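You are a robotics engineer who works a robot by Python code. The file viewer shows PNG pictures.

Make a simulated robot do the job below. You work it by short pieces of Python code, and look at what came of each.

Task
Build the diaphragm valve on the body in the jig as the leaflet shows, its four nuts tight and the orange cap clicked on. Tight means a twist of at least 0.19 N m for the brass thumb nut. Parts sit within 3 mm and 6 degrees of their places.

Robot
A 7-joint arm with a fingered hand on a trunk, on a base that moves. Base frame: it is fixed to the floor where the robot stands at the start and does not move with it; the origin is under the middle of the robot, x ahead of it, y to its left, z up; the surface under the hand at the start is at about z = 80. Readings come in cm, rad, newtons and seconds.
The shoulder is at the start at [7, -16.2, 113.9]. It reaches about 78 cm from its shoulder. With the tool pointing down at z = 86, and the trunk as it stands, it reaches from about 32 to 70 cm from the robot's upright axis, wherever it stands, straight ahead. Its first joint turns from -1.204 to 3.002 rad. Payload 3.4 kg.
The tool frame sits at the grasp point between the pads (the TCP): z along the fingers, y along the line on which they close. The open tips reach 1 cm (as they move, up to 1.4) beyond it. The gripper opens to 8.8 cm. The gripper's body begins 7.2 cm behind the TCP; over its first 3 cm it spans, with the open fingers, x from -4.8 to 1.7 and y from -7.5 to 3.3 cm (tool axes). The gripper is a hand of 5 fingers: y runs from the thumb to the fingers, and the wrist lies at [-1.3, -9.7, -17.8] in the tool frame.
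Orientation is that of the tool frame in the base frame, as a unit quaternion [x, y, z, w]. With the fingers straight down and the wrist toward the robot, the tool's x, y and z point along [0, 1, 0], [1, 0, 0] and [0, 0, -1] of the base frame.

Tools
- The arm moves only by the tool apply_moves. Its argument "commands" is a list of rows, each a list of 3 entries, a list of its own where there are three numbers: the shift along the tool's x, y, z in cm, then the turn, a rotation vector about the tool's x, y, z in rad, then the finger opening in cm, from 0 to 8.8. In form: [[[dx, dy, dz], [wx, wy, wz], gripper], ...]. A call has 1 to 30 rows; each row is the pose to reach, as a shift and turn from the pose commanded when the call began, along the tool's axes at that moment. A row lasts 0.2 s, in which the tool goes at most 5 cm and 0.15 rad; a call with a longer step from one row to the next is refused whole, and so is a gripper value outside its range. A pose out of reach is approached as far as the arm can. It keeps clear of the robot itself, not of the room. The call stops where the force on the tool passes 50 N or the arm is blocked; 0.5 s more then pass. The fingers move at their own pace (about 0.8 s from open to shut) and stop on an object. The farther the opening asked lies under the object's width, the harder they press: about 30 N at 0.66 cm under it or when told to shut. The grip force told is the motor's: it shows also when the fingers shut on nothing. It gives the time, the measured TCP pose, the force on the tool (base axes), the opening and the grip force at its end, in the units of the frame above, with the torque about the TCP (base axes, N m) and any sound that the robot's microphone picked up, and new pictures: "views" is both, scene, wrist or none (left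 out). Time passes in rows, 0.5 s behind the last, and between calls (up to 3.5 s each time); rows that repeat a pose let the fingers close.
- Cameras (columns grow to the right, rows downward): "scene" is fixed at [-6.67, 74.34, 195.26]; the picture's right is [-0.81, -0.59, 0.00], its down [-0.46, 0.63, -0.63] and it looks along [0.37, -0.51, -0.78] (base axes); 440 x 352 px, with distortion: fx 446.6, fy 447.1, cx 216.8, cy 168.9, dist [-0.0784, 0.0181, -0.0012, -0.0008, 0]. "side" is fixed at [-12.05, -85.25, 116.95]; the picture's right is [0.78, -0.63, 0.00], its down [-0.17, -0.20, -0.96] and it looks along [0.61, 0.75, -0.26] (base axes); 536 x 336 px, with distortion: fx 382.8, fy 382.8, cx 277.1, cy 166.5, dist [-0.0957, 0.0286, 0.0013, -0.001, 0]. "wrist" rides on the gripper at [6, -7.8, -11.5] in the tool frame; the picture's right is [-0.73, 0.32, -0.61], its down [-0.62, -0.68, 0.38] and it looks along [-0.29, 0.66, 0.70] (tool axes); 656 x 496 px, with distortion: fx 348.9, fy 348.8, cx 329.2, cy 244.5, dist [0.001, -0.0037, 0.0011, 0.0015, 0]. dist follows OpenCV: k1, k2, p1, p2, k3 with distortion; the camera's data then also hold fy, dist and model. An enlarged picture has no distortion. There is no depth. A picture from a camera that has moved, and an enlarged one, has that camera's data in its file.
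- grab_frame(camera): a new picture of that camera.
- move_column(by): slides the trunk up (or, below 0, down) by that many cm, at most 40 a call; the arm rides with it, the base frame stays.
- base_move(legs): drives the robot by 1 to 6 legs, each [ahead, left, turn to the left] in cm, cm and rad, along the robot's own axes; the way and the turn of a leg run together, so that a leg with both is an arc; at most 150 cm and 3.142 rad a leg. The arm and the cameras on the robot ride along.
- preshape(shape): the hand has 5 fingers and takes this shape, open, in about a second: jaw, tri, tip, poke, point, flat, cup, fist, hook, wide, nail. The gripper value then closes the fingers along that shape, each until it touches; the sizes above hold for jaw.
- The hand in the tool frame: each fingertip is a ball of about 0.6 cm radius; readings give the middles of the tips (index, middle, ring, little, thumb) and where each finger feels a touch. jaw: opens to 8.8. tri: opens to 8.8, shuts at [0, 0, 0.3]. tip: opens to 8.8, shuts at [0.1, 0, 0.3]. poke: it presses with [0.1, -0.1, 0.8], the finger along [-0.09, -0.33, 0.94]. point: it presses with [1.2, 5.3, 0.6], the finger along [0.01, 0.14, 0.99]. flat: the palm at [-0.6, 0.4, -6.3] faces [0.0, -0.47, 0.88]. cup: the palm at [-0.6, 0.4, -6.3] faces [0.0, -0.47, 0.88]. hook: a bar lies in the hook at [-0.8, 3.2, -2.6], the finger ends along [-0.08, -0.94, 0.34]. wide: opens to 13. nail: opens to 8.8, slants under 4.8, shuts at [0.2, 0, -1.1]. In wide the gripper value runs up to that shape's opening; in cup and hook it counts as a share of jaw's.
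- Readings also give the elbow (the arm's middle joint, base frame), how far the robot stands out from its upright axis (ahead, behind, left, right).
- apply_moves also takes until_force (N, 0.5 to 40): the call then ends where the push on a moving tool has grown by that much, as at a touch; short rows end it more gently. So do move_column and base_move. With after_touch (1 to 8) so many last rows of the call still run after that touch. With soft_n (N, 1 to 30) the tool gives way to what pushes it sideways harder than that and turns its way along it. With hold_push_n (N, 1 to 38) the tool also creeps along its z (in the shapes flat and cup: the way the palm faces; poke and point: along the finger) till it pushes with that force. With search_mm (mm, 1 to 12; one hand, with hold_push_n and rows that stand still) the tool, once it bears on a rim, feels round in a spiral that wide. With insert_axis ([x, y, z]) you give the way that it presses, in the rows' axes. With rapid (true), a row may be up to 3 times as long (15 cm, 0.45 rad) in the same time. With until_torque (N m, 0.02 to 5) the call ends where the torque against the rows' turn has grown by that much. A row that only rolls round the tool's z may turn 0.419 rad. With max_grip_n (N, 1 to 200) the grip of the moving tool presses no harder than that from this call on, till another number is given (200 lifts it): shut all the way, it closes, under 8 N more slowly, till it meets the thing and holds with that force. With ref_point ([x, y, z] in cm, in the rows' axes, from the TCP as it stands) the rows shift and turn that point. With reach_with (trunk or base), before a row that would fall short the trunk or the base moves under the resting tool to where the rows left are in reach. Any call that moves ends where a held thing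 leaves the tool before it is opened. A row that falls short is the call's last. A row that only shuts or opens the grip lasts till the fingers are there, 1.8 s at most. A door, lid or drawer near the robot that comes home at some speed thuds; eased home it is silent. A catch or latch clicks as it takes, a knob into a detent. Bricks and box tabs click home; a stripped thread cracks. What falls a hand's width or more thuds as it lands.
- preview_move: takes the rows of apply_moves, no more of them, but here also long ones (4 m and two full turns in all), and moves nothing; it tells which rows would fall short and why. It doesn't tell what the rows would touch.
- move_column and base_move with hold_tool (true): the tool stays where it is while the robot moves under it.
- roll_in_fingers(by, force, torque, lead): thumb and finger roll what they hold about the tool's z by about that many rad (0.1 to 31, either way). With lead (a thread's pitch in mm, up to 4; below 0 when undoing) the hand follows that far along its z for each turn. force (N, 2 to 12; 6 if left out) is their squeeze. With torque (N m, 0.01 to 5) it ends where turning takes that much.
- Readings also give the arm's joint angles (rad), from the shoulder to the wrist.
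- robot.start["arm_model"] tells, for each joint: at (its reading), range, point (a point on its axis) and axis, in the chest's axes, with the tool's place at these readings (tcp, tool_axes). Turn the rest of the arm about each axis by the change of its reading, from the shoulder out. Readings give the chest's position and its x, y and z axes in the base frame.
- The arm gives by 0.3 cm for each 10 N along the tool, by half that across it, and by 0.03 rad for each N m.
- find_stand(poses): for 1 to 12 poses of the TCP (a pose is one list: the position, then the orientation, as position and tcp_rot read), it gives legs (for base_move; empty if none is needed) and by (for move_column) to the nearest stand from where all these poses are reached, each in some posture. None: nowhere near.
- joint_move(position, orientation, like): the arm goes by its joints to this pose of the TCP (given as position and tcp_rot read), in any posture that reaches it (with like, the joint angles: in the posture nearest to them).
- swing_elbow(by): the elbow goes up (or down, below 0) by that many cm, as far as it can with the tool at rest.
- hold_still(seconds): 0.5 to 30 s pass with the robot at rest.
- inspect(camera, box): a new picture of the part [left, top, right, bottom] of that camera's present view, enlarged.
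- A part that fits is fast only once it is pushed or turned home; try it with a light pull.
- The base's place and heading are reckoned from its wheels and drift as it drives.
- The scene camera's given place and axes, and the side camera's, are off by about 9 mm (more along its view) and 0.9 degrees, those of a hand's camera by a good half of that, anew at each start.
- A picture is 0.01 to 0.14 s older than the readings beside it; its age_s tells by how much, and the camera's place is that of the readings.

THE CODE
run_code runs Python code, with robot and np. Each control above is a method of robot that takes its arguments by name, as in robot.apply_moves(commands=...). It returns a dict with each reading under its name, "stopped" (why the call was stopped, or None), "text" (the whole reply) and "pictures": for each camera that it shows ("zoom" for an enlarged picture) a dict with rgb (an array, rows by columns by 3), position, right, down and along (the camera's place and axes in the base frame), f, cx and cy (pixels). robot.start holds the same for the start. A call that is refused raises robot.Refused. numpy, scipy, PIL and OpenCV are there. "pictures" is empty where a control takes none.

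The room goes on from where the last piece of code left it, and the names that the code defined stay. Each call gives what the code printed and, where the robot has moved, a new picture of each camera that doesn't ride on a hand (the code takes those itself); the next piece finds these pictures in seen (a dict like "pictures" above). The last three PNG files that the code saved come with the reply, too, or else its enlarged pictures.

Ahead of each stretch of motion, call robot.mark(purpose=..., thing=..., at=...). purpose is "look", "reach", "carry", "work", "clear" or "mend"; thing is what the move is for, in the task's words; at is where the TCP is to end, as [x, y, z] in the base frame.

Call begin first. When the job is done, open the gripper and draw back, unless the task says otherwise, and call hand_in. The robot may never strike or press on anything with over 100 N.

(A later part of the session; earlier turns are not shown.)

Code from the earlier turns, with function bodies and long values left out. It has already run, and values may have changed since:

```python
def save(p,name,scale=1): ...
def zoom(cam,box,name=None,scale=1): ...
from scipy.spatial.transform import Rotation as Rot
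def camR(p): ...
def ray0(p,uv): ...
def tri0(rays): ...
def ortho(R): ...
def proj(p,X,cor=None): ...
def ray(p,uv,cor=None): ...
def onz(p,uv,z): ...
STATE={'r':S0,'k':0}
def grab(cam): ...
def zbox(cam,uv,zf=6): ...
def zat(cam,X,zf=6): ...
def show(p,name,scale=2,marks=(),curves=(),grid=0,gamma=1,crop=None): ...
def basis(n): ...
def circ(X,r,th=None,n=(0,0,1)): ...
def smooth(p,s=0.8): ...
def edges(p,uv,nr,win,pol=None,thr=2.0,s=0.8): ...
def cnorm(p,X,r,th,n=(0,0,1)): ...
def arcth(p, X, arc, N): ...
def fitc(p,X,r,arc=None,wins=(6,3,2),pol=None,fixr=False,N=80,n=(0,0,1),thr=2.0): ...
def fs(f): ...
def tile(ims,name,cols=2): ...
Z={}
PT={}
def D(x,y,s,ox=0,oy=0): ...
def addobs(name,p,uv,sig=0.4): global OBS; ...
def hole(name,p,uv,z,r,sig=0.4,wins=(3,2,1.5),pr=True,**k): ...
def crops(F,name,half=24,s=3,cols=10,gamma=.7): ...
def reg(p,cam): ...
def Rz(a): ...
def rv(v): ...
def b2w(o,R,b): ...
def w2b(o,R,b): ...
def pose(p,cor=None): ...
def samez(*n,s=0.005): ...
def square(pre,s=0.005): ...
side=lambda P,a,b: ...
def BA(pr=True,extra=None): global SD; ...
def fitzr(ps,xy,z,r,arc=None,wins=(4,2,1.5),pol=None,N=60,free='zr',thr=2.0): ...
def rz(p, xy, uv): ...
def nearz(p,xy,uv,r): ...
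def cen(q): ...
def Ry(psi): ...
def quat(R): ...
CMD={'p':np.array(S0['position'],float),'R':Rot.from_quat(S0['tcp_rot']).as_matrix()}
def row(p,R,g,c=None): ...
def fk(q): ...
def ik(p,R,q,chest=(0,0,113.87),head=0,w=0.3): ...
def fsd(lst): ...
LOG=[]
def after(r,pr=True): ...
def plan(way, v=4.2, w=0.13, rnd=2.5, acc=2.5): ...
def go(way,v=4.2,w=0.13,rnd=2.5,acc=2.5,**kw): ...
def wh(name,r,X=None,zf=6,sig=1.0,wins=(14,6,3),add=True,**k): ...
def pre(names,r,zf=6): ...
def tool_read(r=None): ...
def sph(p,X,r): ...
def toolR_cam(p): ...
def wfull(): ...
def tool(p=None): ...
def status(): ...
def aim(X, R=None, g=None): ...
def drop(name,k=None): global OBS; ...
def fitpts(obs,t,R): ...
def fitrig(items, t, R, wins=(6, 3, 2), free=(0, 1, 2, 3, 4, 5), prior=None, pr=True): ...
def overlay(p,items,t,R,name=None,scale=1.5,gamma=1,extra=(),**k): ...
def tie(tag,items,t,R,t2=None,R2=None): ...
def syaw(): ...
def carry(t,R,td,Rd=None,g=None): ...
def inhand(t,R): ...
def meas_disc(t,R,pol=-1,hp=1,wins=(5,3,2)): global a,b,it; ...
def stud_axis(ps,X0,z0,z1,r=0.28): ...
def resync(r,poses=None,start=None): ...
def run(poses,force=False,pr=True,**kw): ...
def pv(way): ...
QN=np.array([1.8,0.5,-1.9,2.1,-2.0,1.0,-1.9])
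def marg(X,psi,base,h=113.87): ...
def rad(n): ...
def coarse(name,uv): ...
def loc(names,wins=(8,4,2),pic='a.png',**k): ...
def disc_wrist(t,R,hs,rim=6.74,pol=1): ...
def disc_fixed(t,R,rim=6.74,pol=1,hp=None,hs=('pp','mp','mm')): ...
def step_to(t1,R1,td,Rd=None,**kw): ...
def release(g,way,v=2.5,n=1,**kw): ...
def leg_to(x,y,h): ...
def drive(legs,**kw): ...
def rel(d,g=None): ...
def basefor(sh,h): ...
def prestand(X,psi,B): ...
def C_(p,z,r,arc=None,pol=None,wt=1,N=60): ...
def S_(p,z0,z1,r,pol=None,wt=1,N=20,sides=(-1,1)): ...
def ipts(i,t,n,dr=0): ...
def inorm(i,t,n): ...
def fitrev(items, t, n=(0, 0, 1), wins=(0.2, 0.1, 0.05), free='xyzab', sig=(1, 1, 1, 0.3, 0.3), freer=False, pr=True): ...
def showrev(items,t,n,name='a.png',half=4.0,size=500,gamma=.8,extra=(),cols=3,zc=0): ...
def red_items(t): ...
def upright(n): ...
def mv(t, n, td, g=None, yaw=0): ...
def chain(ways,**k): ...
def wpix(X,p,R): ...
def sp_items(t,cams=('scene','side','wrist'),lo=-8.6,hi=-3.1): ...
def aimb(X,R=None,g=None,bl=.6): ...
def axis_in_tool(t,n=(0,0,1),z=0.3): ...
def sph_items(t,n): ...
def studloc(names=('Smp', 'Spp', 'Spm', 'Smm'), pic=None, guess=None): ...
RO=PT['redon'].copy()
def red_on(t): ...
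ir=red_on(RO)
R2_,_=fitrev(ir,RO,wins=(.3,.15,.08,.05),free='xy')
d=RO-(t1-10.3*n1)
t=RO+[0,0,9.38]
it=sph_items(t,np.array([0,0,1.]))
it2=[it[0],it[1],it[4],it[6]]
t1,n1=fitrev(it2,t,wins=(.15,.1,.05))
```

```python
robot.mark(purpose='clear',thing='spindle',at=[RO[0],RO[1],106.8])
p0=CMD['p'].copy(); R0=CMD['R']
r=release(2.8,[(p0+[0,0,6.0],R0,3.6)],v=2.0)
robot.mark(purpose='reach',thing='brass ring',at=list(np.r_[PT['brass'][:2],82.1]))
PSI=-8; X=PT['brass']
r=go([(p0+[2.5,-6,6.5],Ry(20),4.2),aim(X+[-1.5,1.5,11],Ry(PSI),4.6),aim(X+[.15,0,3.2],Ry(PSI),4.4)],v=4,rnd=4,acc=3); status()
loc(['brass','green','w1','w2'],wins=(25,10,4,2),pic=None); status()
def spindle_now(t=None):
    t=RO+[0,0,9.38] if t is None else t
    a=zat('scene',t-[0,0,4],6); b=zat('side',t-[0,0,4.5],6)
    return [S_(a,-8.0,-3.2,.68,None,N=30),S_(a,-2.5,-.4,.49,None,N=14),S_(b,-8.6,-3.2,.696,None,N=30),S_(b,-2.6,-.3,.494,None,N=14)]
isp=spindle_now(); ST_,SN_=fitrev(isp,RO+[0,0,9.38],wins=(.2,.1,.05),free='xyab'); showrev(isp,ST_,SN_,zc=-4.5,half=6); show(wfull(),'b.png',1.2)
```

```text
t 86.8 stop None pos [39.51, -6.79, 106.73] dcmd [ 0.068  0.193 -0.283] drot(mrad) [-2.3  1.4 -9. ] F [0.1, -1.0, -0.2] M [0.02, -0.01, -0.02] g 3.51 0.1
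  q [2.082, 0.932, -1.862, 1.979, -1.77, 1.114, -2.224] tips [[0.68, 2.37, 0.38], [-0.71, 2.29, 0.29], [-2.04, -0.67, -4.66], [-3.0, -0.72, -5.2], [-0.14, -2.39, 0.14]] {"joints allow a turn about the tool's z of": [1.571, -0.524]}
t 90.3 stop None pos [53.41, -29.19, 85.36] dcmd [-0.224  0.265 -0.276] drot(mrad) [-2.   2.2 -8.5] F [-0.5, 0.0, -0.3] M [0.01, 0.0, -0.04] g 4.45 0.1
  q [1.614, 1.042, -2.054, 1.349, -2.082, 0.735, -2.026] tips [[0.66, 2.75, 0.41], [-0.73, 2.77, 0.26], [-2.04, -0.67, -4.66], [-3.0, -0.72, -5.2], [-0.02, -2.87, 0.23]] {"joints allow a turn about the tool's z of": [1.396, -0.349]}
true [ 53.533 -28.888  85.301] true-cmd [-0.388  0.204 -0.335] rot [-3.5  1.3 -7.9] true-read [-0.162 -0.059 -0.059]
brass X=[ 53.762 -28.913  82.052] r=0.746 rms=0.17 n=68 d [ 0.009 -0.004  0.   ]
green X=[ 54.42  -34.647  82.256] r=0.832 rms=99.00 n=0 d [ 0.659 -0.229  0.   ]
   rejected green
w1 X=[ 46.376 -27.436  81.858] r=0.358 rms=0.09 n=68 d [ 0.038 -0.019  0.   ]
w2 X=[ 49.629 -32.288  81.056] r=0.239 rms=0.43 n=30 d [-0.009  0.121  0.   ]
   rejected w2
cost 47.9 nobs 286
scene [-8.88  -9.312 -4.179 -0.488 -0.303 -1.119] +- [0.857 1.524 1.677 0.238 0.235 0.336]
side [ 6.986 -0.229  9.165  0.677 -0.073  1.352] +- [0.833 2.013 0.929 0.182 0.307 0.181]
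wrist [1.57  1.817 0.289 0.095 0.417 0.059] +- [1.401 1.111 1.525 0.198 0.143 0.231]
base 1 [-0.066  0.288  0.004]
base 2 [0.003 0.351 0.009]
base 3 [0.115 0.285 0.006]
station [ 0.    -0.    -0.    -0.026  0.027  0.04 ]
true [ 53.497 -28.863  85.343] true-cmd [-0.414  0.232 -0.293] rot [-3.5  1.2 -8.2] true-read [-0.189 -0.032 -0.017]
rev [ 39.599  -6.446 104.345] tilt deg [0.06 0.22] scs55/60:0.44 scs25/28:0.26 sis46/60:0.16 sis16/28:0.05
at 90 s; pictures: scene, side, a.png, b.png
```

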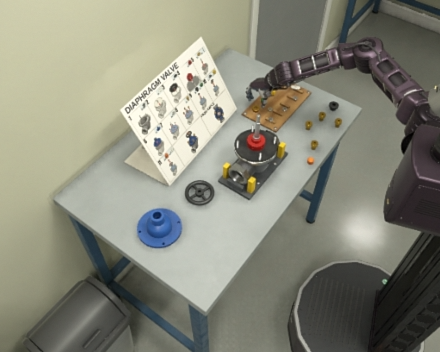

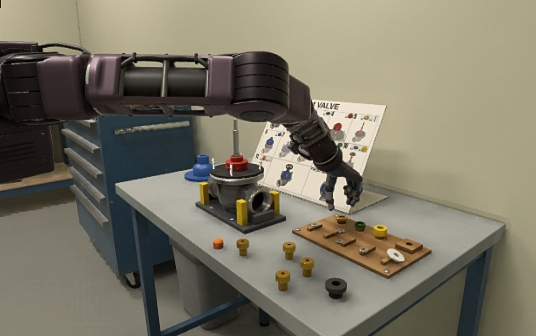

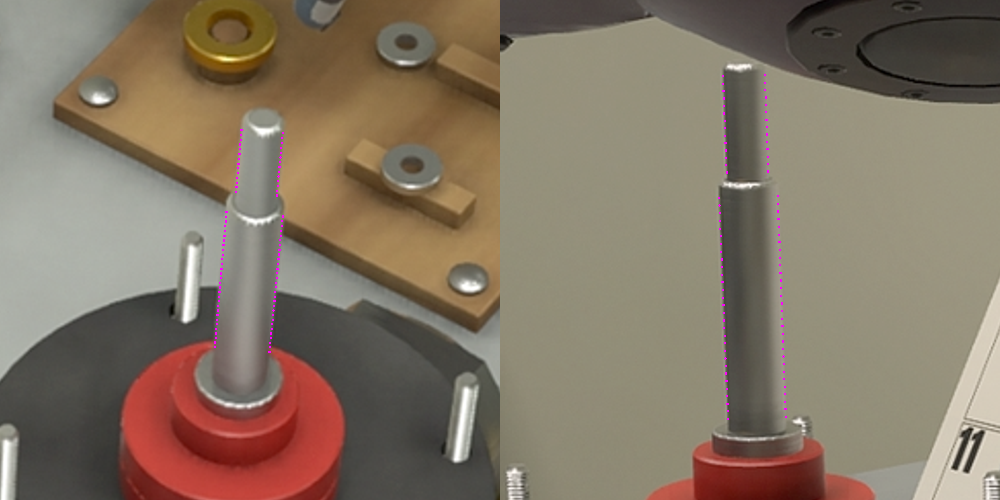

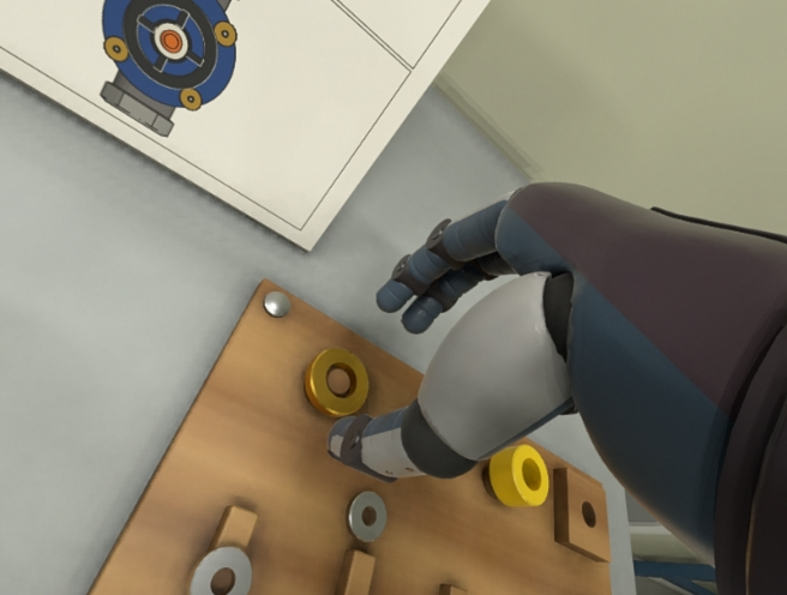

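```python
X=PT['brass'].copy(); T=np.r_[X[:2],X[2]-.02]-0.05*Ry(PSI)[:,1]
r=go([aim(T+[0,0,1.2],Ry(PSI),4.0),aim(T,Ry(PSI),3.8)],v=1.0,rnd=0,acc=2.5); status()
def ring_in_tool(X,r,ro=None,cams=('wrist','side','scene')):
    f=fitc(zat('wrist',X,5),X,r,wins=(25,10,4,2),pol=1); p,Rt=tool(); print(fs(f),'d',f['X']-X); return Rt.T@(f['X']-p)
loc(['w1','brass'],wins=(25,10,4,2),pic=None); p,Rt=status(); print(Rt.T@(PT['brass']-p))
tile([show(zat('side',T,6),None,1.5,gamma=.8),show(zat('wrist',T,3),None,1.1,gamma=.7)],'a.png')
```

```text
t 91.8 stop None pos [53.41, -29.25, 81.95] dcmd [-0.433  0.251 -0.36 ] drot(mrad) [-3.5  1.3 -6. ] F [0.6, -0.6, -0.4] M [-0.03, 0.0, 0.0] g 3.85 0.1
  q [1.524, 0.997, -2.053, 1.271, -2.114, 0.656, -1.988] tips [[0.66, 2.43, 0.28], [-0.69, 2.46, 0.3], [-2.04, -0.67, -4.66], [-3.0, -0.72, -5.2], [0.0, -2.59, 0.16]] {"joints allow a turn about the tool's z of": [1.396, -0.175]}
true [ 53.734 -28.865  81.973] true-cmd [-0.387  0.273 -0.337] rot [-3.7  1.9 -7.3] true-read [0.048 0.025 0.023]
w1 X=[ 46.441 -27.362  81.843] r=0.186 rms=0.43 n=16 d [0.101 0.064 0.   ]
   rejected w1
brass X=[ 53.753 -28.958  82.037] r=0.754 rms=0.15 n=52 d [-0.003 -0.044  0.   ]
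cost 48.1 nobs 288
scene [-8.851 -9.286 -4.16  -0.488 -0.301 -1.113] +- [0.85  1.522 1.676 0.238 0.235 0.335]
side [ 6.974 -0.193  9.148  0.671 -0.077  1.354] +- [0.832 2.01  0.924 0.181 0.307 0.181]
wrist [1.537 1.845 0.292 0.095 0.418 0.056] +- [1.397 1.107 1.525 0.198 0.142 0.231]
base 1 [-0.066  0.288  0.004]
base 2 [0.003 0.348 0.009]
base 3 [0.115 0.29  0.006]
station [ 0.    -0.     0.     0.009  0.027 -0.011]
true [ 53.742 -28.831  81.963] true-cmd [-0.38   0.303 -0.347] rot [-3.6  1.9 -7.2] true-read [0.055 0.055 0.013]
[-0.082  0.021 -0.079]
at 92 s; pictures: scene, side, a.png
```

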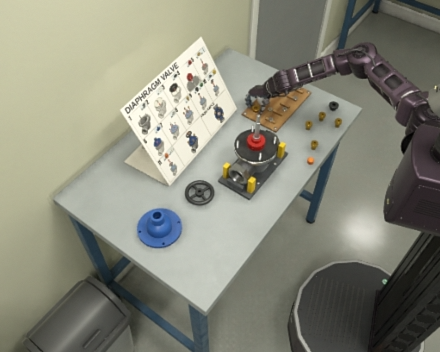

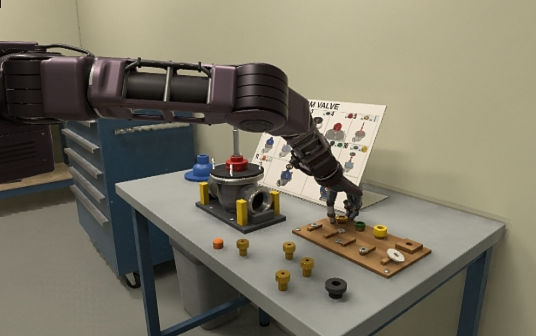

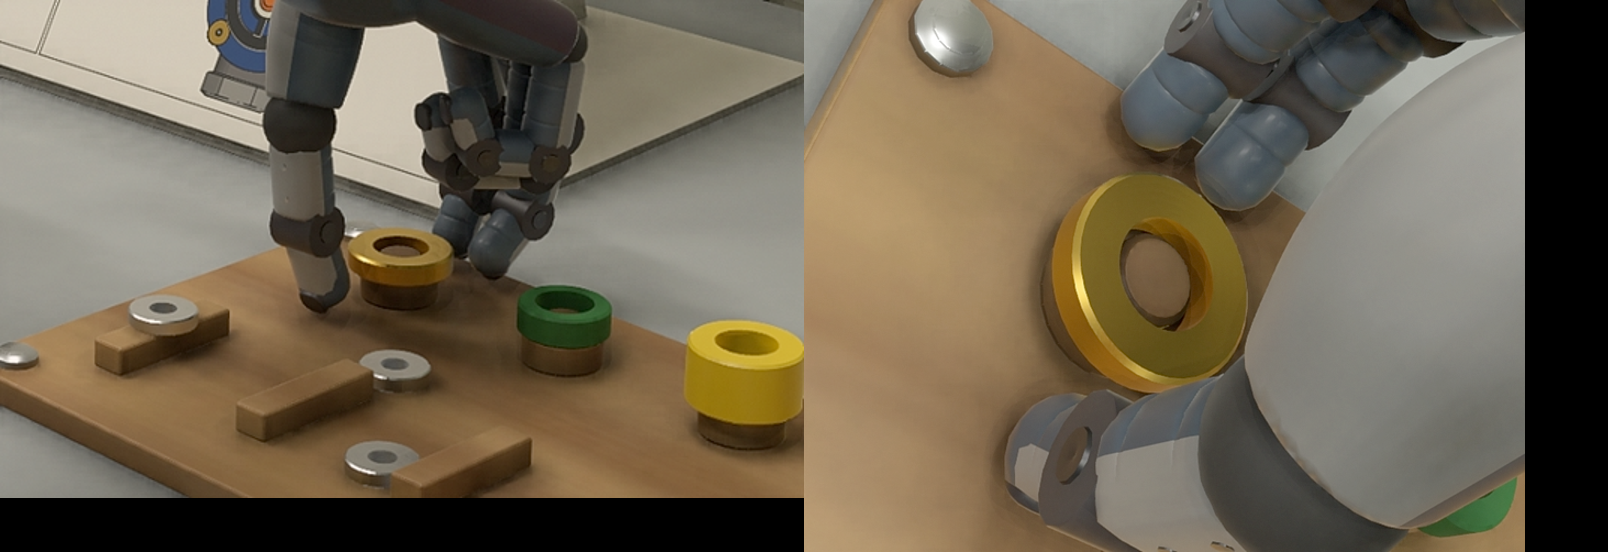

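```python
c=rel([-.04,0,0]); r=run([(c[0],c[1],3.2),(c[0],c[1],0),(c[0],c[1],0),(c[0],c[1],0)],max_grip_n=6)
robot.mark(purpose='carry',thing='brass ring',at=[ST_[0],ST_[1],98.5])
r=go([(CMD['p']+[0,0,2.0],CMD['R'],0)],v=.8,acc=2); p,Rt=status()
def ring_items(t,ri,ro,h,cams=('wrist','side','scene'),polo=None):
    it=[]
    for c in cams:
        q=zat(c,t-[0,0,h/2],6 if c!='wrist' else 4); it.append(C_(q,0,ri,'far' if h<.7 else None,1,N=50))
        it.append(C_(q,-h,ro,[(-45,45)] if c!='wrist' else [(-65,25)],polo,N=30))
    return it
t=p+Rt@np.array([-.03,.05,-.08]); it=ring_items(t,.747,1.38,.55); t1,n1=fitrev(it,t,wins=(.2,.12,.08,.05),sig=(1,1,1,.1,.1)); showrev(it,t1,n1,half=2.6); print(Rt.T@(t1-p))
```

```text
t 93.9 stop None pos [53.48, -29.29, 82.05] dcmd [-0.358  0.25  -0.26 ] drot(mrad) [-3.5  1.3 -6. ] F [0.4, 0.4, 0.6] M [0.01, -0.02, 0.01] g 2.08 6.1
  q [1.524, 1.0, -2.053, 1.274, -2.115, 0.658, -1.986] tips [[0.75, 1.57, 0.41], [-0.67, 1.63, 0.31], [-1.96, -0.63, -5.15], [-2.96, -0.66, -5.68], [0.05, -1.68, 0.21]] {'mean force': [-0.12, -0.04, 0.13], 'touch': [[0.51, 1.27, 0.4], [-0.58, 1.24, 0.33], None, None, [-0.14, -1.2, 0.15]], "joints allow a turn about the tool's z of": [1.396, -0.175]}
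t 95.0 stop None pos [53.56, -29.28, 84.11] dcmd [-0.278  0.26  -0.2  ] drot(mrad) [-3.5  1.3 -6. ] F [0.1, 0.2, -0.7] M [0.01, -0.01, -0.05] g 2.05 5.9
  q [1.573, 1.026, -2.044, 1.312, -2.091, 0.703, -2.023] tips [[0.75, 1.57, 0.41], [-0.67, 1.63, 0.31], [-2.11, -0.5, -5.47], [-3.1, -0.59, -5.72], [0.05, -1.68, 0.21]] {'touch': [[0.47, 1.2, 0.26], [-0.61, 1.37, 0.32], None, None, [-0.09, -1.2, 0.13]], "joints allow a turn about the tool's z of": [1.396, -0.349]}
true [ 53.707 -28.903  83.993] true-cmd [-0.409  0.27  -0.317] rot [-3.5  1.9 -6.7] true-read [-0.13   0.012 -0.117]
rev [ 53.867 -29.022  84.066] tilt deg [-1.76 -1.26] wrc5/50:0.19 wrc27/30:0.09 sic50/50:0.16 sic25/30:0.30 scc27/50:0.62 scc8/30:1.30 
[-0.096  0.175 -0.073]
at 95 s; pictures: scene, side, a.png
```

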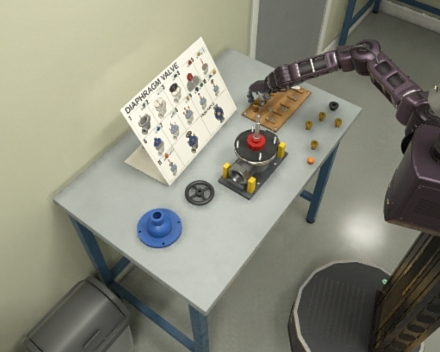

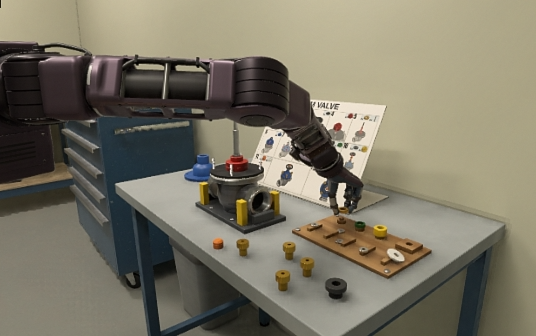

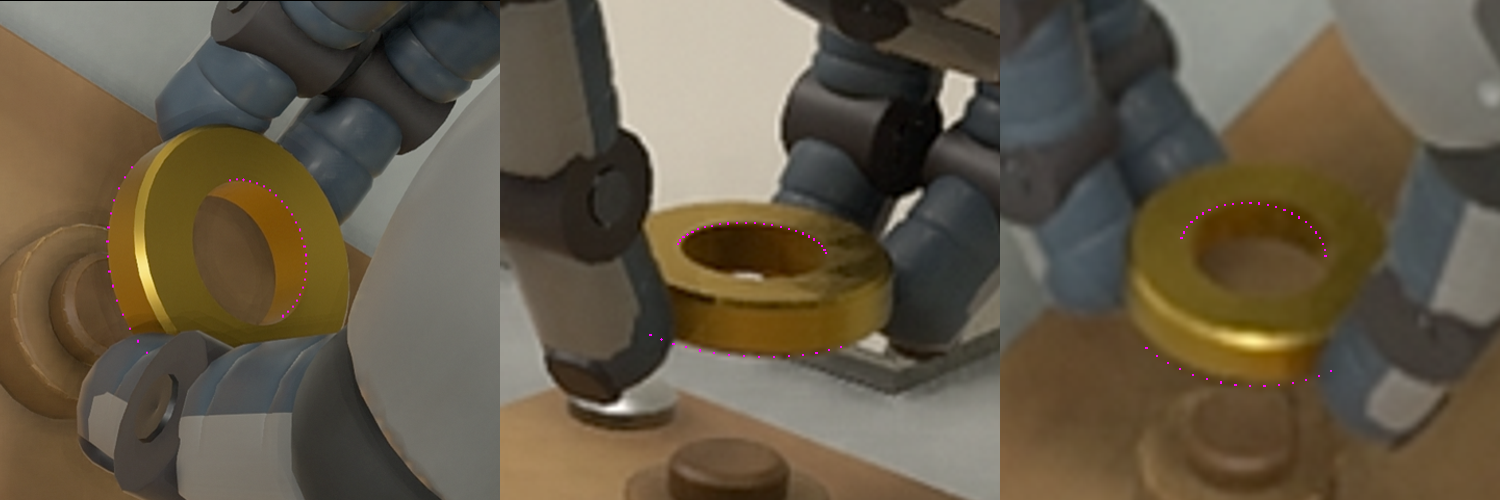

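```python
OFFB=np.array([-.13,.23,-.25]); ROFF=rv([-.001,.001,-.009])
def cmdw(X,R,g=None,off=None):
    p,Rb=w2b(np.array(X,float)-(OFFB if off is None else off),ROFF.T@R,STATE['b']); return (p,Rb,CMD['g'] if g is None else g)
ST_,SN_=fitrev(isp,ST_,wins=(.08,.05),free='xyab')
RT=np.array([-.07,.05,-.08]); R30=Ry(30); H=np.r_[ST_[:2],105.5]-R30@RT
pl=chain([([cmdw([52.5,-27.5,95],Ry(0)),cmdw([45,-15,108.5],Ry(22)),cmdw(H+[0,0,2.8],R30)],dict(v=3.8,rnd=4,acc=3)),([cmdw(H,R30)],dict(v=.8,acc=2))])
r=run(pl); status()
studloc(); p,Rt=status()
t=p+Rt@RT; it=ring_items(t,.747,1.38,.53); t1,n1=fitrev(it,t,wins=(.2,.12,.08,.05),sig=(1,1,1,.1,.1)); showrev(it,t1,n1,half=2.6,extra=[ST_]); print(Rt.T@(t1-p),'err',t1-ST_)
```

```text
rev [ 39.596  -6.447 104.345] tilt deg [0.06 0.22] scs55/60:0.44 scs25/28:0.26 sis47/60:0.18 sis16/28:0.04 
t 98.9 stop None pos [39.37, -6.6, 105.61] dcmd [-0.124  0.328 -0.06 ] drot(mrad) [ -4.5   3.  -12.4] F [-0.4, -0.6, 0.4] M [-0.01, 0.02, 0.02] g 2.09 6.1
  q [2.042, 0.918, -1.854, 1.969, -1.773, 1.124, -2.227] tips [[0.78, 1.59, 0.26], [-0.67, 1.63, 0.31], [-2.09, -0.4, -5.57], [-3.09, -0.52, -5.91], [0.05, -1.68, 0.21]] {'touch': [[0.71, 1.17, 0.2], [-0.52, 1.31, 0.2], None, None, [-0.11, -1.19, 0.2]], "joints allow a turn about the tool's z of": [1.571, -0.524]}
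true [ 39.514  -6.37  105.565] true-cmd [-0.134  0.272 -0.105] rot [ -3.7   0.6 -10.8] true-read [-0.007 -0.056 -0.045]
shift -0.05 -0.05 21.9
Smp X=[35.27  -2.274 94.437] r=0.200 rms=0.16 n=80 [-0.046 -0.06   0.   ] 
Spp X=[43.619 -2.251 94.438] r=0.200 rms=0.32 n=80 [-0.057 -0.046  0.   ] 
Spm X=[ 43.645 -10.604  94.439] r=0.200 rms=0.28 n=74 [-0.04  -0.039  0.   ] 
Smm X=[ 35.292 -10.63   94.437] r=0.200 rms=0.33 n=80 [-0.032 -0.056  0.   ] 
station [ 0.    -0.    -0.001  0.021  0.039  0.013]
true [ 39.55   -6.323 105.584] true-cmd [-0.107  0.306 -0.086] rot [ -3.3   0.4 -11.7] true-read [ 0.02  -0.021 -0.026]
rev [ 39.7    -6.324 105.737] tilt deg [-4.36 -8.61] wrc13/50:0.42 wrc27/30:0.29 sic32/50:0.18 sic7/30:0.81 scc30/50:0.37 scc26/30:0.49 
[-0.077  0.13  -0.153] err [0.104 0.123 1.392]
at 99 s; pictures: scene, side, a.png
```

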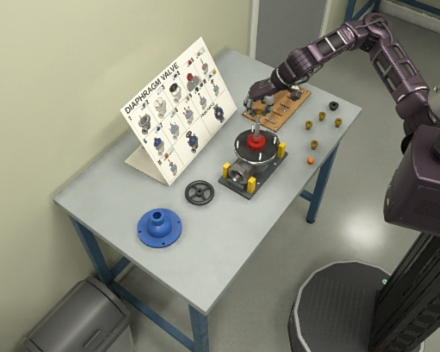

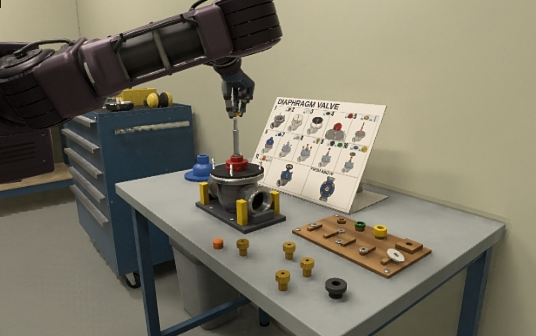

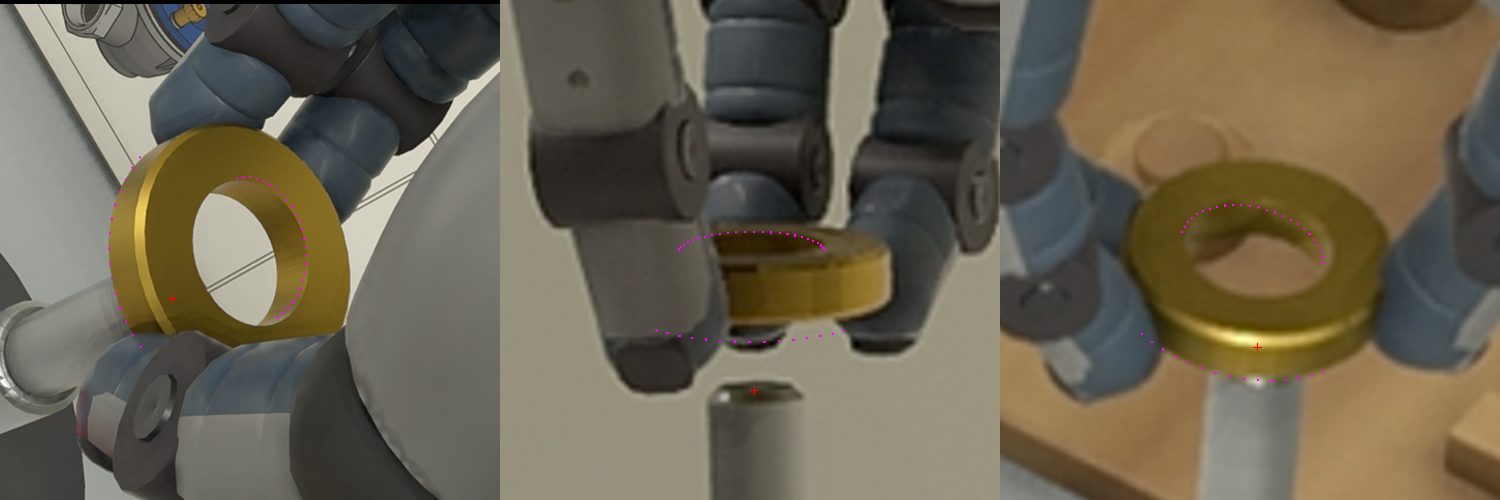

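```python
w,b,a=it[0]['p'],it[2]['p'],it[4]['p']
it=[C_(w,0,.747,None,None,N=80),C_(w,-.53,1.38,[(-65,25)],None,N=30),C_(b,-.53,1.38,[(-5,60)],None,N=30),C_(a,0,.74,[(-80,80)],-1,N=30),C_(a,0,1.33,'far',None,N=30)]
t1,n1=fitrev(it,t,wins=(.1,.08,.05),sig=(1,1,1,.05,.05)); showrev(it,t1,n1,half=2.6,extra=[ST_]); print(Rt.T@(t1-p),'err',t1-ST_)
```

```text
rev [ 39.62   -6.337 105.834] tilt deg [-1.1  -2.62] wrc76/80:0.08 wrc27/30:0.31 sic6/30:1.62 scc28/30:0.20 scc27/30:0.24 
[-0.048  0.054 -0.249] err [0.024 0.111 1.488]
at 99 s; pictures: a.png
```

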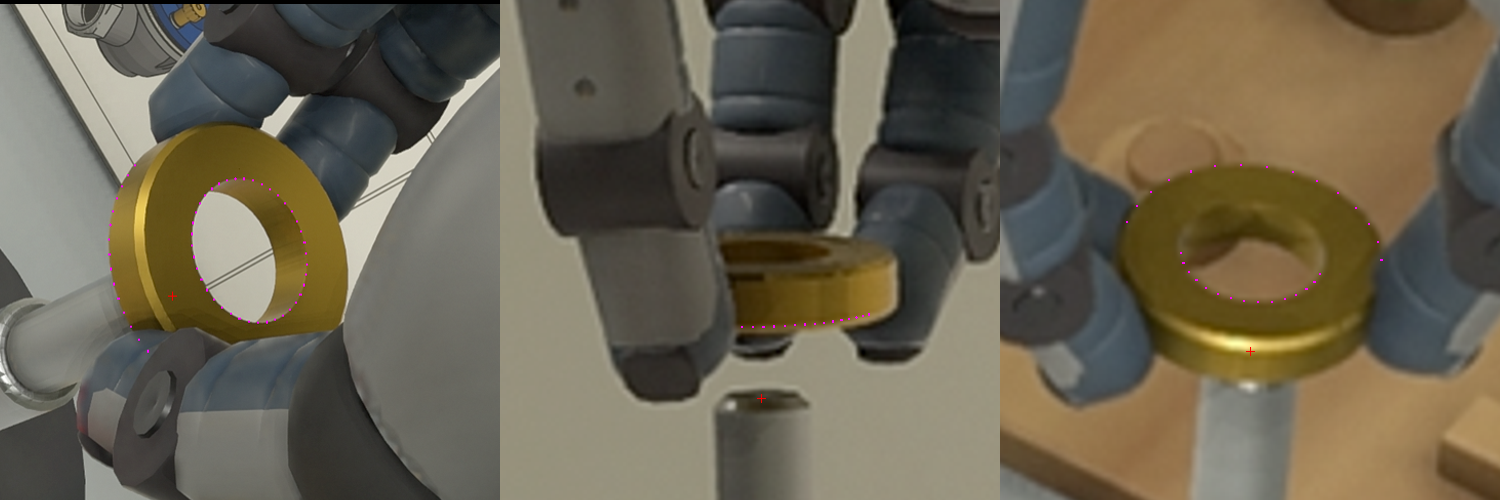

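```python
nn=np.array([-.012,-.03,1])
c1=mv(t1,nn,np.r_[ST_[:2],104.9]); c2=mv(t1,nn,np.r_[ST_[:2],99.0])
r=run(chain([([c1,c2],dict(v=.5,acc=2.5,rnd=0))]),until_force=3); p,Rt=status()
tile([show(zat('scene',p,6),None,1.2,gamma=.8),show(zat('side',p,6),None,1.2,gamma=.8)],'a.png'); show(zat('wrist',p,2.5),'b.png',1.1,gamma=.7)
```

```text
t 101.8 stop stopped in row 13: the held thing left the tool; the commanded pose is now the measured one pos [39.27, -6.86, 100.73] dcmd [-0.1   0.13 -0.15] drot(mrad) [0. 0. 0.] F [0.0, -0.1, -0.5] M [0.02, 0.01, 0.01] g 1.67 5.6
  q [1.963, 0.916, -1.916, 1.998, -1.887, 1.065, -2.162] tips [[0.69, 1.15, 0.21], [-0.64, 1.3, 0.14], [-2.08, -0.41, -5.43], [-3.05, -0.46, -5.77], [0.06, -1.08, 0.07]] {'touch': [[0.37, 0.92, -0.19], [-0.61, 0.86, 0.15], None, None, [-0.15, -0.55, -0.12]], "joints allow a turn about the tool's z of": [1.571, -0.524], 'stopped in row 13': 'the held thing left the tool; the commanded pose is now the measured one'}
true [ 39.441  -6.57  100.807] true-cmd [-0.091  0.121 -0.073] rot [-0.7 -2.9  2.1] true-read [ 0.01  -0.009  0.077]
at 102 s; pictures: scene, side, a.png, b.png
```

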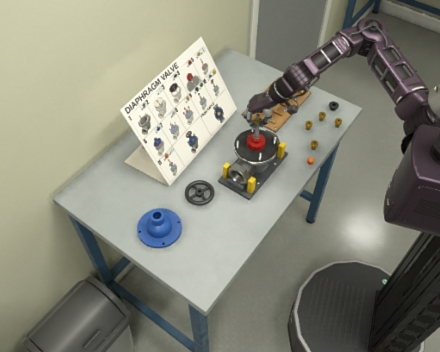

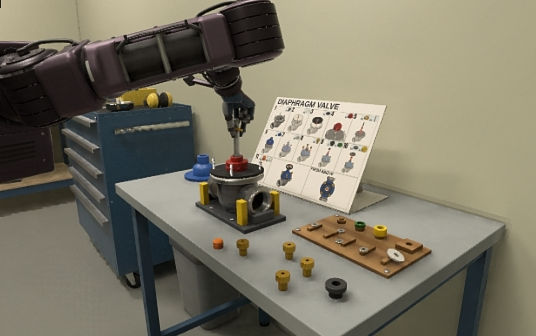

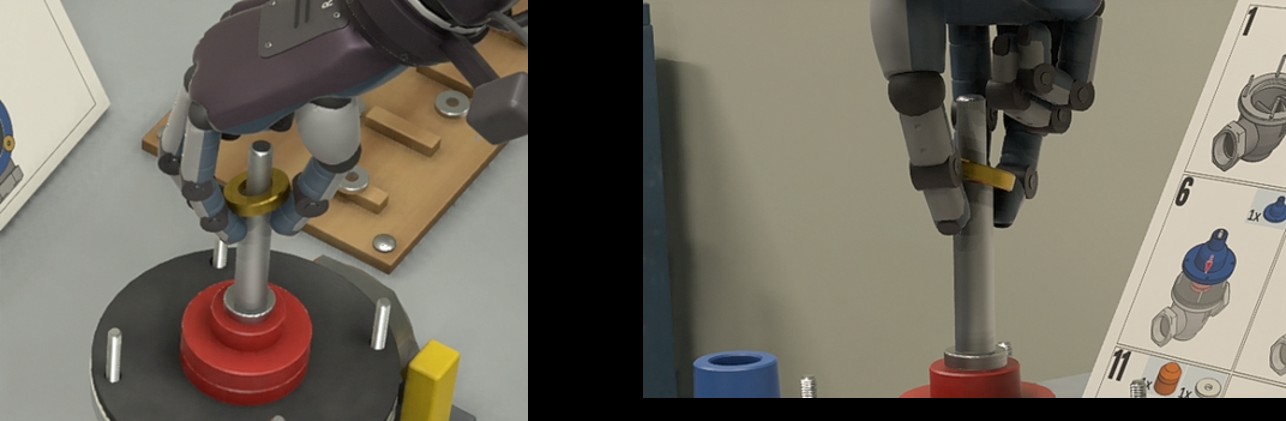

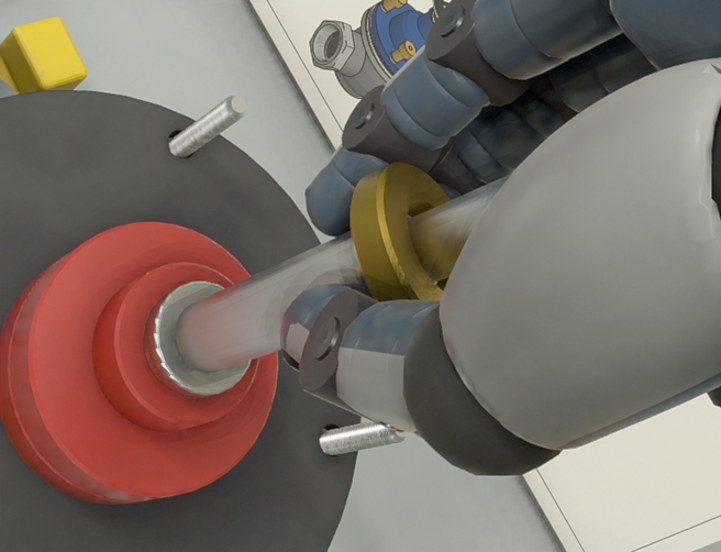

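```python
robot.mark(purpose='mend',thing='brass ring',at=[ST_[0],ST_[1],101])
r=run([(CMD['p'],CMD['R'],3.8)]); p,Rt=status()
tile([show(zat('scene',p,6),None,1.5,gamma=.8),show(zat('side',p,6),None,1.5,gamma=.8)],'a.png'); show(zat('wrist',p,3),'b.png',1.1,gamma=.7)
```

```text
t 103.4 stop None pos [39.27, -6.85, 100.78] dcmd [-0.1   0.14 -0.1 ] drot(mrad) [ 0.7 -2.7  1. ] F [0.1, -0.5, 0.0] M [-0.01, 0.02, -0.02] g 3.71 0.0
  q [1.963, 0.916, -1.916, 1.998, -1.887, 1.065, -2.164] tips [[0.73, 2.46, 0.37], [-0.75, 2.45, 0.3], [-2.12, -0.63, -4.73], [-3.12, -0.67, -5.25], [-0.01, -2.58, 0.34]] {'mean force': [-0.04, 0.1, -0.56], "joints allow a turn about the tool's z of": [1.571, -0.524]}
true [ 39.447  -6.565 100.86 ] true-cmd [-0.086  0.126 -0.02 ] rot [-0.5 -3.3  2.3] true-read [ 0.015 -0.014  0.08 ]
at 103 s; pictures: scene, side, a.png, b.png
```

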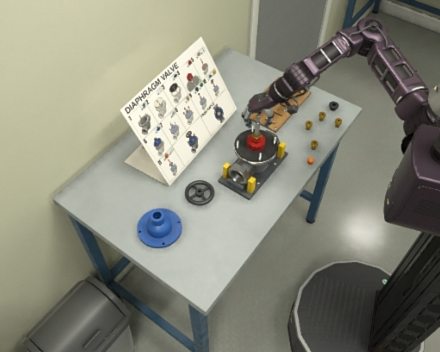

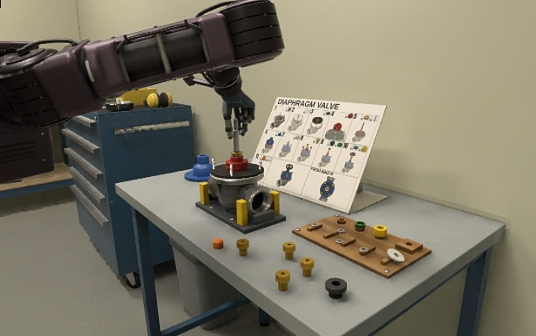

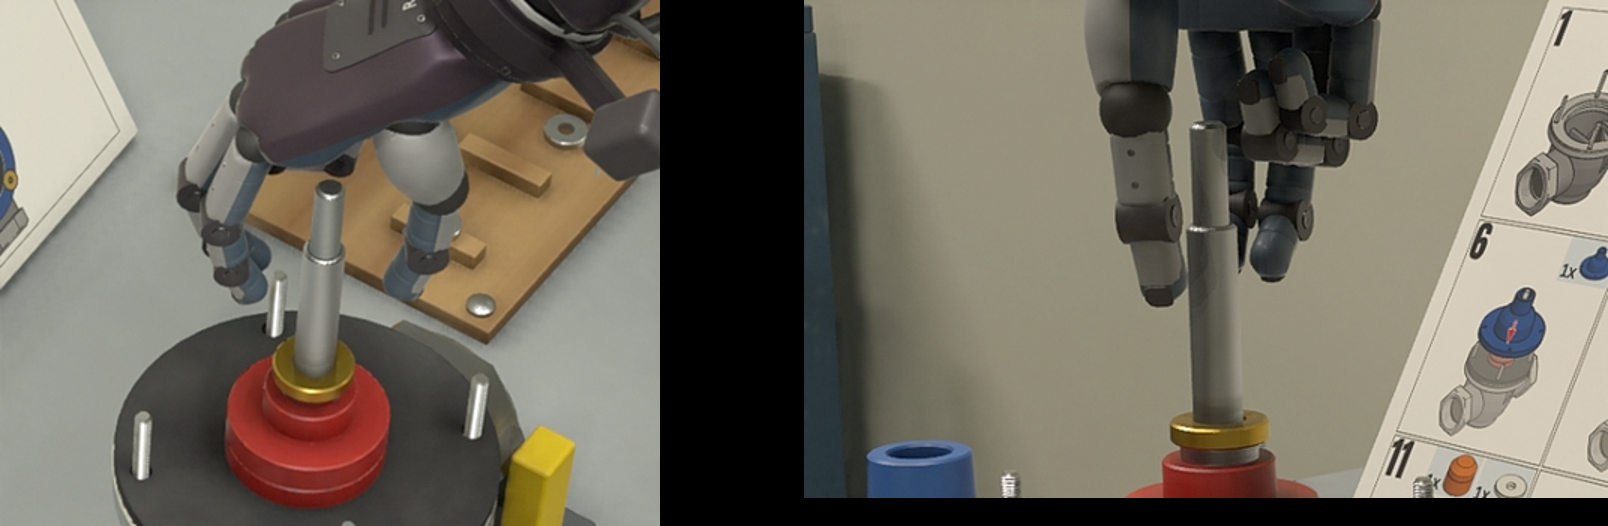

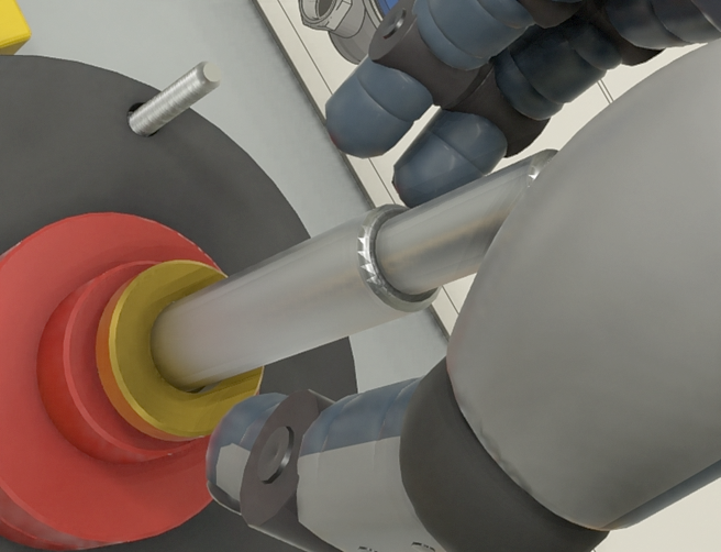

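```python
def armpts(q,chest,head):
    a,b,J=fk(q); f=lambda x:Rz(head)@x+chest; return [f(J[1][0]),f(J[3][0]),f(J[5][0]),f(a)]
def segd(a,b,c,d):
    s=np.linspace(0,1,30)[:,None]; A=a+(b-a)*s; B=c+(d-c)*s; return np.linalg.norm(A[:,None]-B[None],axis=-1).min()
OB=(np.array([39.6,-6.4,90]),np.array([39.6,-6.4,104.4]))
def clear(X,psi,base,h=113.87):
    ch=np.array([base[0],base[1],h]); q,e,m,el=ik(X,Ry(psi),QN,chest=ch,head=base[2]); P=armpts(q,ch,base[2])
    return 'm%.2f%s el%s up%.1f fore%.1f'%(m,'' if e<.05 else '!',np.round(el),segd(P[0],P[1],*OB),segd(P[1],P[2],*OB))
for l in LOG:
    r=l[3]
    if l[0] in (12,13,22,23,24,30,31,32,37,38,39): 
        x,y,h=r['robot x, y, heading']; q,e,m,el=ik(r['position'],Rot.from_quat(r['tcp_rot']).as_matrix(),QN,chest=np.array(r['chest position']),head=h); print(l[0],r['position'],'elbow',r['elbow'],'mine',el)
B0=cen('B'); byaw=np.degrees(np.arctan2(*(PT['Bpp']+PT['Bpm']-PT['Bmp']-PT['Bmm'])[[1,0]])); print(B0,byaw,PT['Bc'])
for sh,h in (((2,0),.55),((2,5),.5),((0,4),.45)):
    B=basefor(sh,h); print(np.round(B,2),clear([49.3,30,86.8],38,B))
```

```text
12 [33.87, 32.35, 84.45] elbow [28.57, 1.61, 110.72] mine [ 28.547   2.686 113.366]
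13 [33.4, 32.34, 81.57] elbow [28.43, 2.3, 108.89] mine [ 28.165   3.197 111.097]
22 [50.03, 23.72, 100.33] elbow [42.56, -9.49, 116.98] mine [ 42.424  -9.707 117.637]
23 [70.94, 33.91, 86.21] elbow [45.8, 9.83, 111.35] mine [ 45.865   9.816 110.671]
24 [70.34, 33.61, 83.44] elbow [45.89, 9.53, 109.87] mine [ 45.712   9.504 109.316]
30 [41.28, -10.45, 101.18] elbow [22.94, -35.33, 122.51] mine [ 22.148 -34.802 125.809]
31 [53.32, -47.18, 93.26] elbow [18.33, -43.48, 116.29] mine [ 17.889 -44.087 113.903]
32 [53.32, -47.41, 87.6] elbow [18.95, -42.61, 114.02] mine [ 18.499 -43.254 111.524]
37 [39.41, -6.72, 101.89] elbow [22.18, -37.19, 121.73] mine [ 22.406 -37.545 121.33 ]
38 [39.33, -6.68, 100.86] elbow [22.18, -37.59, 120.91] mine [ 22.542 -37.575 120.672]
39 [39.51, -6.79, 106.73] elbow [21.73, -37.43, 123.45] mine [ 21.489 -37.337 124.214]
[49.331 29.882 80.81 ] 7.714424632408892 [49.293 29.911 87.223]
[-12.29  10.04   0.55] m0.60 el[ 33.  -0. 112.] up11.7 fore11.7
[-11.77  15.75   0.5 ] m0.61 el[ 33.  -0. 112.] up12.0 fore12.0
[-13.21  15.42   0.45] m0.65 el[ 31.   1. 112.] up13.6 fore13.6
at 103 s; pictures: none, as the robot has not moved
```

```python
robot.mark(purpose='clear',thing='brass ring',at=[39.5,-6.5,107.3])
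r=go([(CMD['p']+[0,0,6.5],CMD['R'],5.5)],v=2.2,acc=2); status()
isp=spindle_now(); ST_,SN_=fitrev(isp,ST_,wins=(.2,.1,.05),free='xyab')
studloc()
robot.mark(purpose='reach',thing='blue bonnet',at=[49.3,29.9,86.8])
SB=(-13.2,18.4,.45)
r=drive([leg_to(*SB)]); status()
show(wfull(),'a.png',1.4,marks=[proj(wfull(),PT[n]) for n in PT if n[0] in 'B' or n=='wheel'])
```

```text
t 105.4 stop None pos [39.29, -6.93, 107.22] dcmd [-0.08  0.06 -0.16] drot(mrad) [ 0.7 -2.7  1. ] F [-0.1, 0.2, -0.8] M [0.02, 0.03, 0.04] g 5.41 0.1
  q [2.07, 0.906, -1.838, 1.939, -1.716, 1.171, -2.269] tips [[0.73, 3.34, 0.25], [-0.73, 3.25, 0.29], [-2.12, -0.63, -4.73], [-3.16, -0.74, -5.3], [-0.03, -3.44, 0.29]] {"joints allow a turn about the tool's z of": [1.396, -0.349]}
true [ 39.604  -6.618 107.096] true-cmd [ 0.071  0.073 -0.284] rot [-0.9 -3.8  2.4] true-read [ 0.151  0.013 -0.124]
rev [ 39.636  -6.461 104.345] tilt deg [0.08 0.21] scs56/60:0.35 scs26/28:0.21 sis52/60:0.18 sis19/28:0.11 
shift 0.15 -0.025 19.0
Smp X=[35.459 -2.241 94.441] r=0.200 rms=0.15 n=80 [ 0.14  -0.027  0.   ] 
Spp X=[43.809 -2.228 94.442] r=0.200 rms=0.33 n=76 [ 0.13  -0.024  0.   ] 
Spm X=[ 43.824 -10.608  94.443] r=0.200 rms=0.27 n=14 [ 0.136 -0.044  0.   ] rejected
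Smm X=[ 35.471 -10.584  94.442] r=0.200 rms=0.26 n=80 [ 0.143 -0.011  0.   ] 
station [ 0.     0.001 -0.    -0.108  0.015  0.036]
t 107.7 stop None pos [39.65, 27.3, 107.1] dcmd [-0.1   0.13 -0.15] drot(mrad) [-3.4 -2.6 11.2] F [0.1, 0.5, 0.6] M [-0.01, -0.02, 0.04] g 5.41 0.1
  q [2.07, 0.908, -1.838, 1.943, -1.717, 1.171, -2.269] tips [[0.73, 3.34, 0.25], [-0.73, 3.25, 0.29], [-2.12, -0.63, -4.73], [-3.16, -0.74, -5.3], [-0.03, -3.44, 0.29]] 
[-13.22, 19.49, 0.442] [-13.36, 19.44, 114.36] [26.79, -4.46, 124.1]
true [ 39.532  27.712 107.121] true-cmd [-0.173  0.238 -0.129] rot [-0.5 -2.6 10.7] true-read [-0.072  0.108  0.021]
at 108 s; pictures: scene, side, a.png
```

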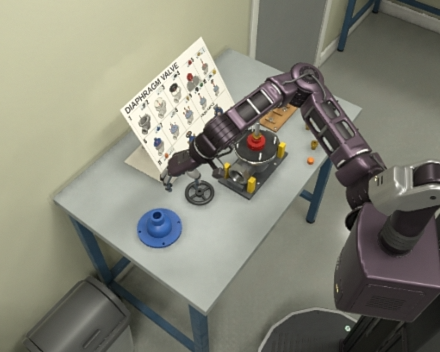

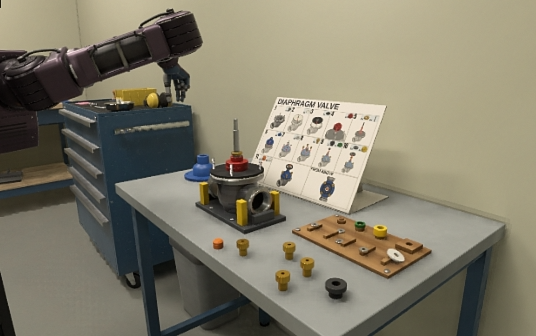

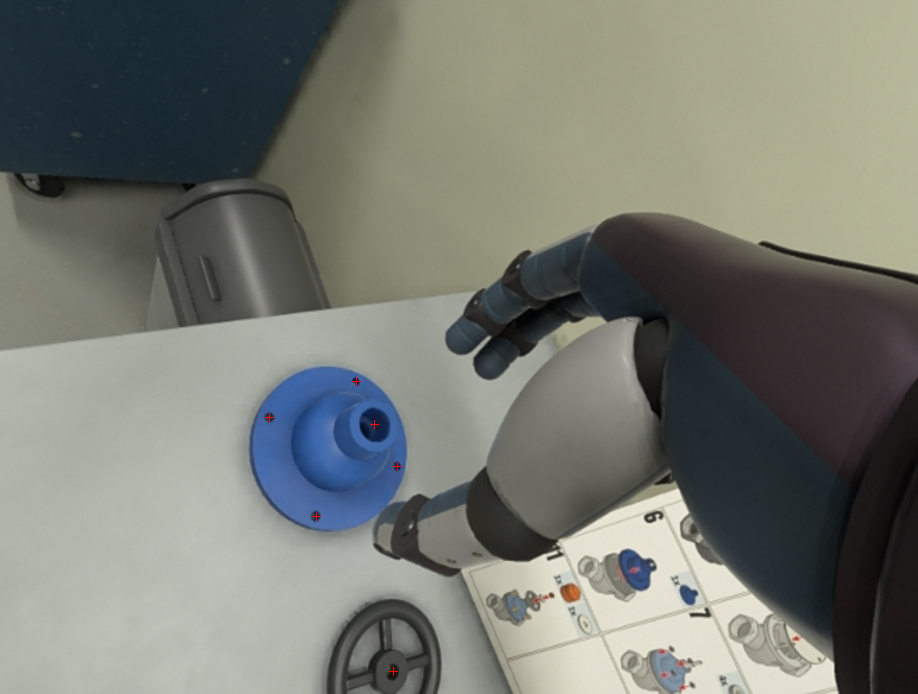

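```python
loc(['Bmp','Bmm','Bpp','Bpm','wheel'],wins=(10,5,3,2),pic=None); status()
B0=cen('B'); PSI=37.7; BT=np.r_[B0[:2],PT['Bc'][2]]
pl=chain([([aim(BT+[-1,-.3,8],Ry(PSI),5.8),aim(BT+[0,0,2.2],Ry(PSI),5.6)],dict(v=3.2,rnd=3,acc=4))])
r=run(pl); print(r['elbow']); status()
loc(['Bmp','Bmm','Bpp','wheel'],wins=(20,8,3,2),pic=None); p,Rt=status()
w=zat('wrist',BT,3.5); show(w,'a.png',1.3,gamma=.8); Z['bneck','wrist']=w
print(fitzr([w,Z['blue','scene'],Z['blue','side']],B0,87.2,1.25,pol=1,free='zr',wins=(8,4,2)))
```

```text
Bmp X=[44.586 33.462 80.798] r=0.386 rms=0.22 n=80 d [-0.036 -0.007  0.   ]
Bmm X=[45.692 25.177 80.798] r=0.388 rms=0.33 n=80 d [-0.051 -0.015  0.   ]
Bpp X=[52.875 34.577 80.798] r=0.381 rms=0.21 n=80 d [-0.025 -0.014  0.   ]
Bpm X=[53.986 26.284 80.797] r=0.379 rms=0.14 n=78 d [-0.035 -0.029  0.   ]
wheel X=[47.455 12.592 81.235] r=0.547 rms=0.08 n=72 d [-0.063 -0.024  0.   ]
cost 51.6 nobs 312
scene [-8.93  -9.232 -4.096 -0.499 -0.295 -1.095] +- [0.837 1.512 1.67  0.236 0.233 0.328]
side [ 6.981 -0.136  9.25   0.648 -0.07   1.38 ] +- [0.82  2.003 0.913 0.178 0.306 0.175]
wrist [1.497 1.763 0.427 0.083 0.405 0.062] +- [1.376 1.082 1.51  0.196 0.14  0.23 ]
base 1 [-0.066  0.286  0.004]
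base 2 [-0.004  0.341  0.009]
base 3 [0.096 0.304 0.005]
base 4 [0.192 0.308 0.006]
station [-0.     0.     0.     0.002  0.003 -0.02 ]
true [ 39.592  27.719 107.1  ] true-cmd [-0.174  0.243 -0.15 ] rot [-0.6 -2.4 10.7] true-read [-0.073  0.113  0.   ]
t 110.7 stop None pos [49.47, 29.52, 89.61] dcmd [-0.023  0.239  0.049] drot(mrad) [-2.5 -1.8  9.8] F [-0.8, -0.4, 0.5] M [0.0, 0.01, -0.01] g 5.64 0.1
  q [1.641, 0.761, -1.929, 1.513, -1.965, 0.742, -2.354] tips [[0.77, 3.35, 0.29], [-0.73, 3.36, 0.27], [-2.12, -0.63, -4.73], [-3.16, -0.74, -5.3], [-0.04, -3.47, 0.35]] {"joints allow a turn about the tool's z of": [1.745, -0.175]}
[29.88, 0.86, 115.39]
true [49.337 29.883 89.471] true-cmd [-0.157  0.232 -0.09 ] rot [ 0.5 -1.6 10.1] true-read [-0.132 -0.007 -0.139]
Bmp X=[44.679 33.476 80.8  ] r=0.383 rms=0.45 n=65 d [0.058 0.003 0.   ]
Bmm X=[45.769 25.207 80.8  ] r=0.393 rms=0.30 n=51 d [0.027 0.013 0.   ]
Bpp X=[52.941 34.579 80.799] r=0.379 rms=0.33 n=78 d [ 0.04  -0.014  0.   ]
wheel X=[47.518 12.618 81.235] r=0.546 rms=99.00 n=0 d [0. 0. 0.]
   rejected wheel
cost 53.4 nobs 318
scene [-8.895 -9.232 -4.077 -0.502 -0.29  -1.11 ] +- [0.836 1.501 1.658 0.234 0.232 0.325]
side [ 6.966 -0.103  9.224  0.647 -0.071  1.37 ] +- [0.81  1.987 0.91  0.177 0.305 0.173]
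wrist [1.478 1.809 0.417 0.084 0.401 0.061] +- [1.354 1.066 1.501 0.195 0.139 0.229]
base 1 [-0.066  0.286  0.004]
base 2 [-0.009  0.347  0.008]
base 3 [0.096 0.302 0.005]
base 4 [0.198 0.301 0.008]
station [-0.    -0.     0.001 -0.02  -0.003  0.024]
true [49.288 29.891 89.498] true-cmd [-0.176  0.236 -0.063] rot [ 0.2 -1.7 10.9] true-read [-0.151 -0.002 -0.112]
(array([49.321, 29.893, 87.133,  1.24 ]), 0.3389868313277459, 173)
at 111 s; pictures: scene, side, a.png
```

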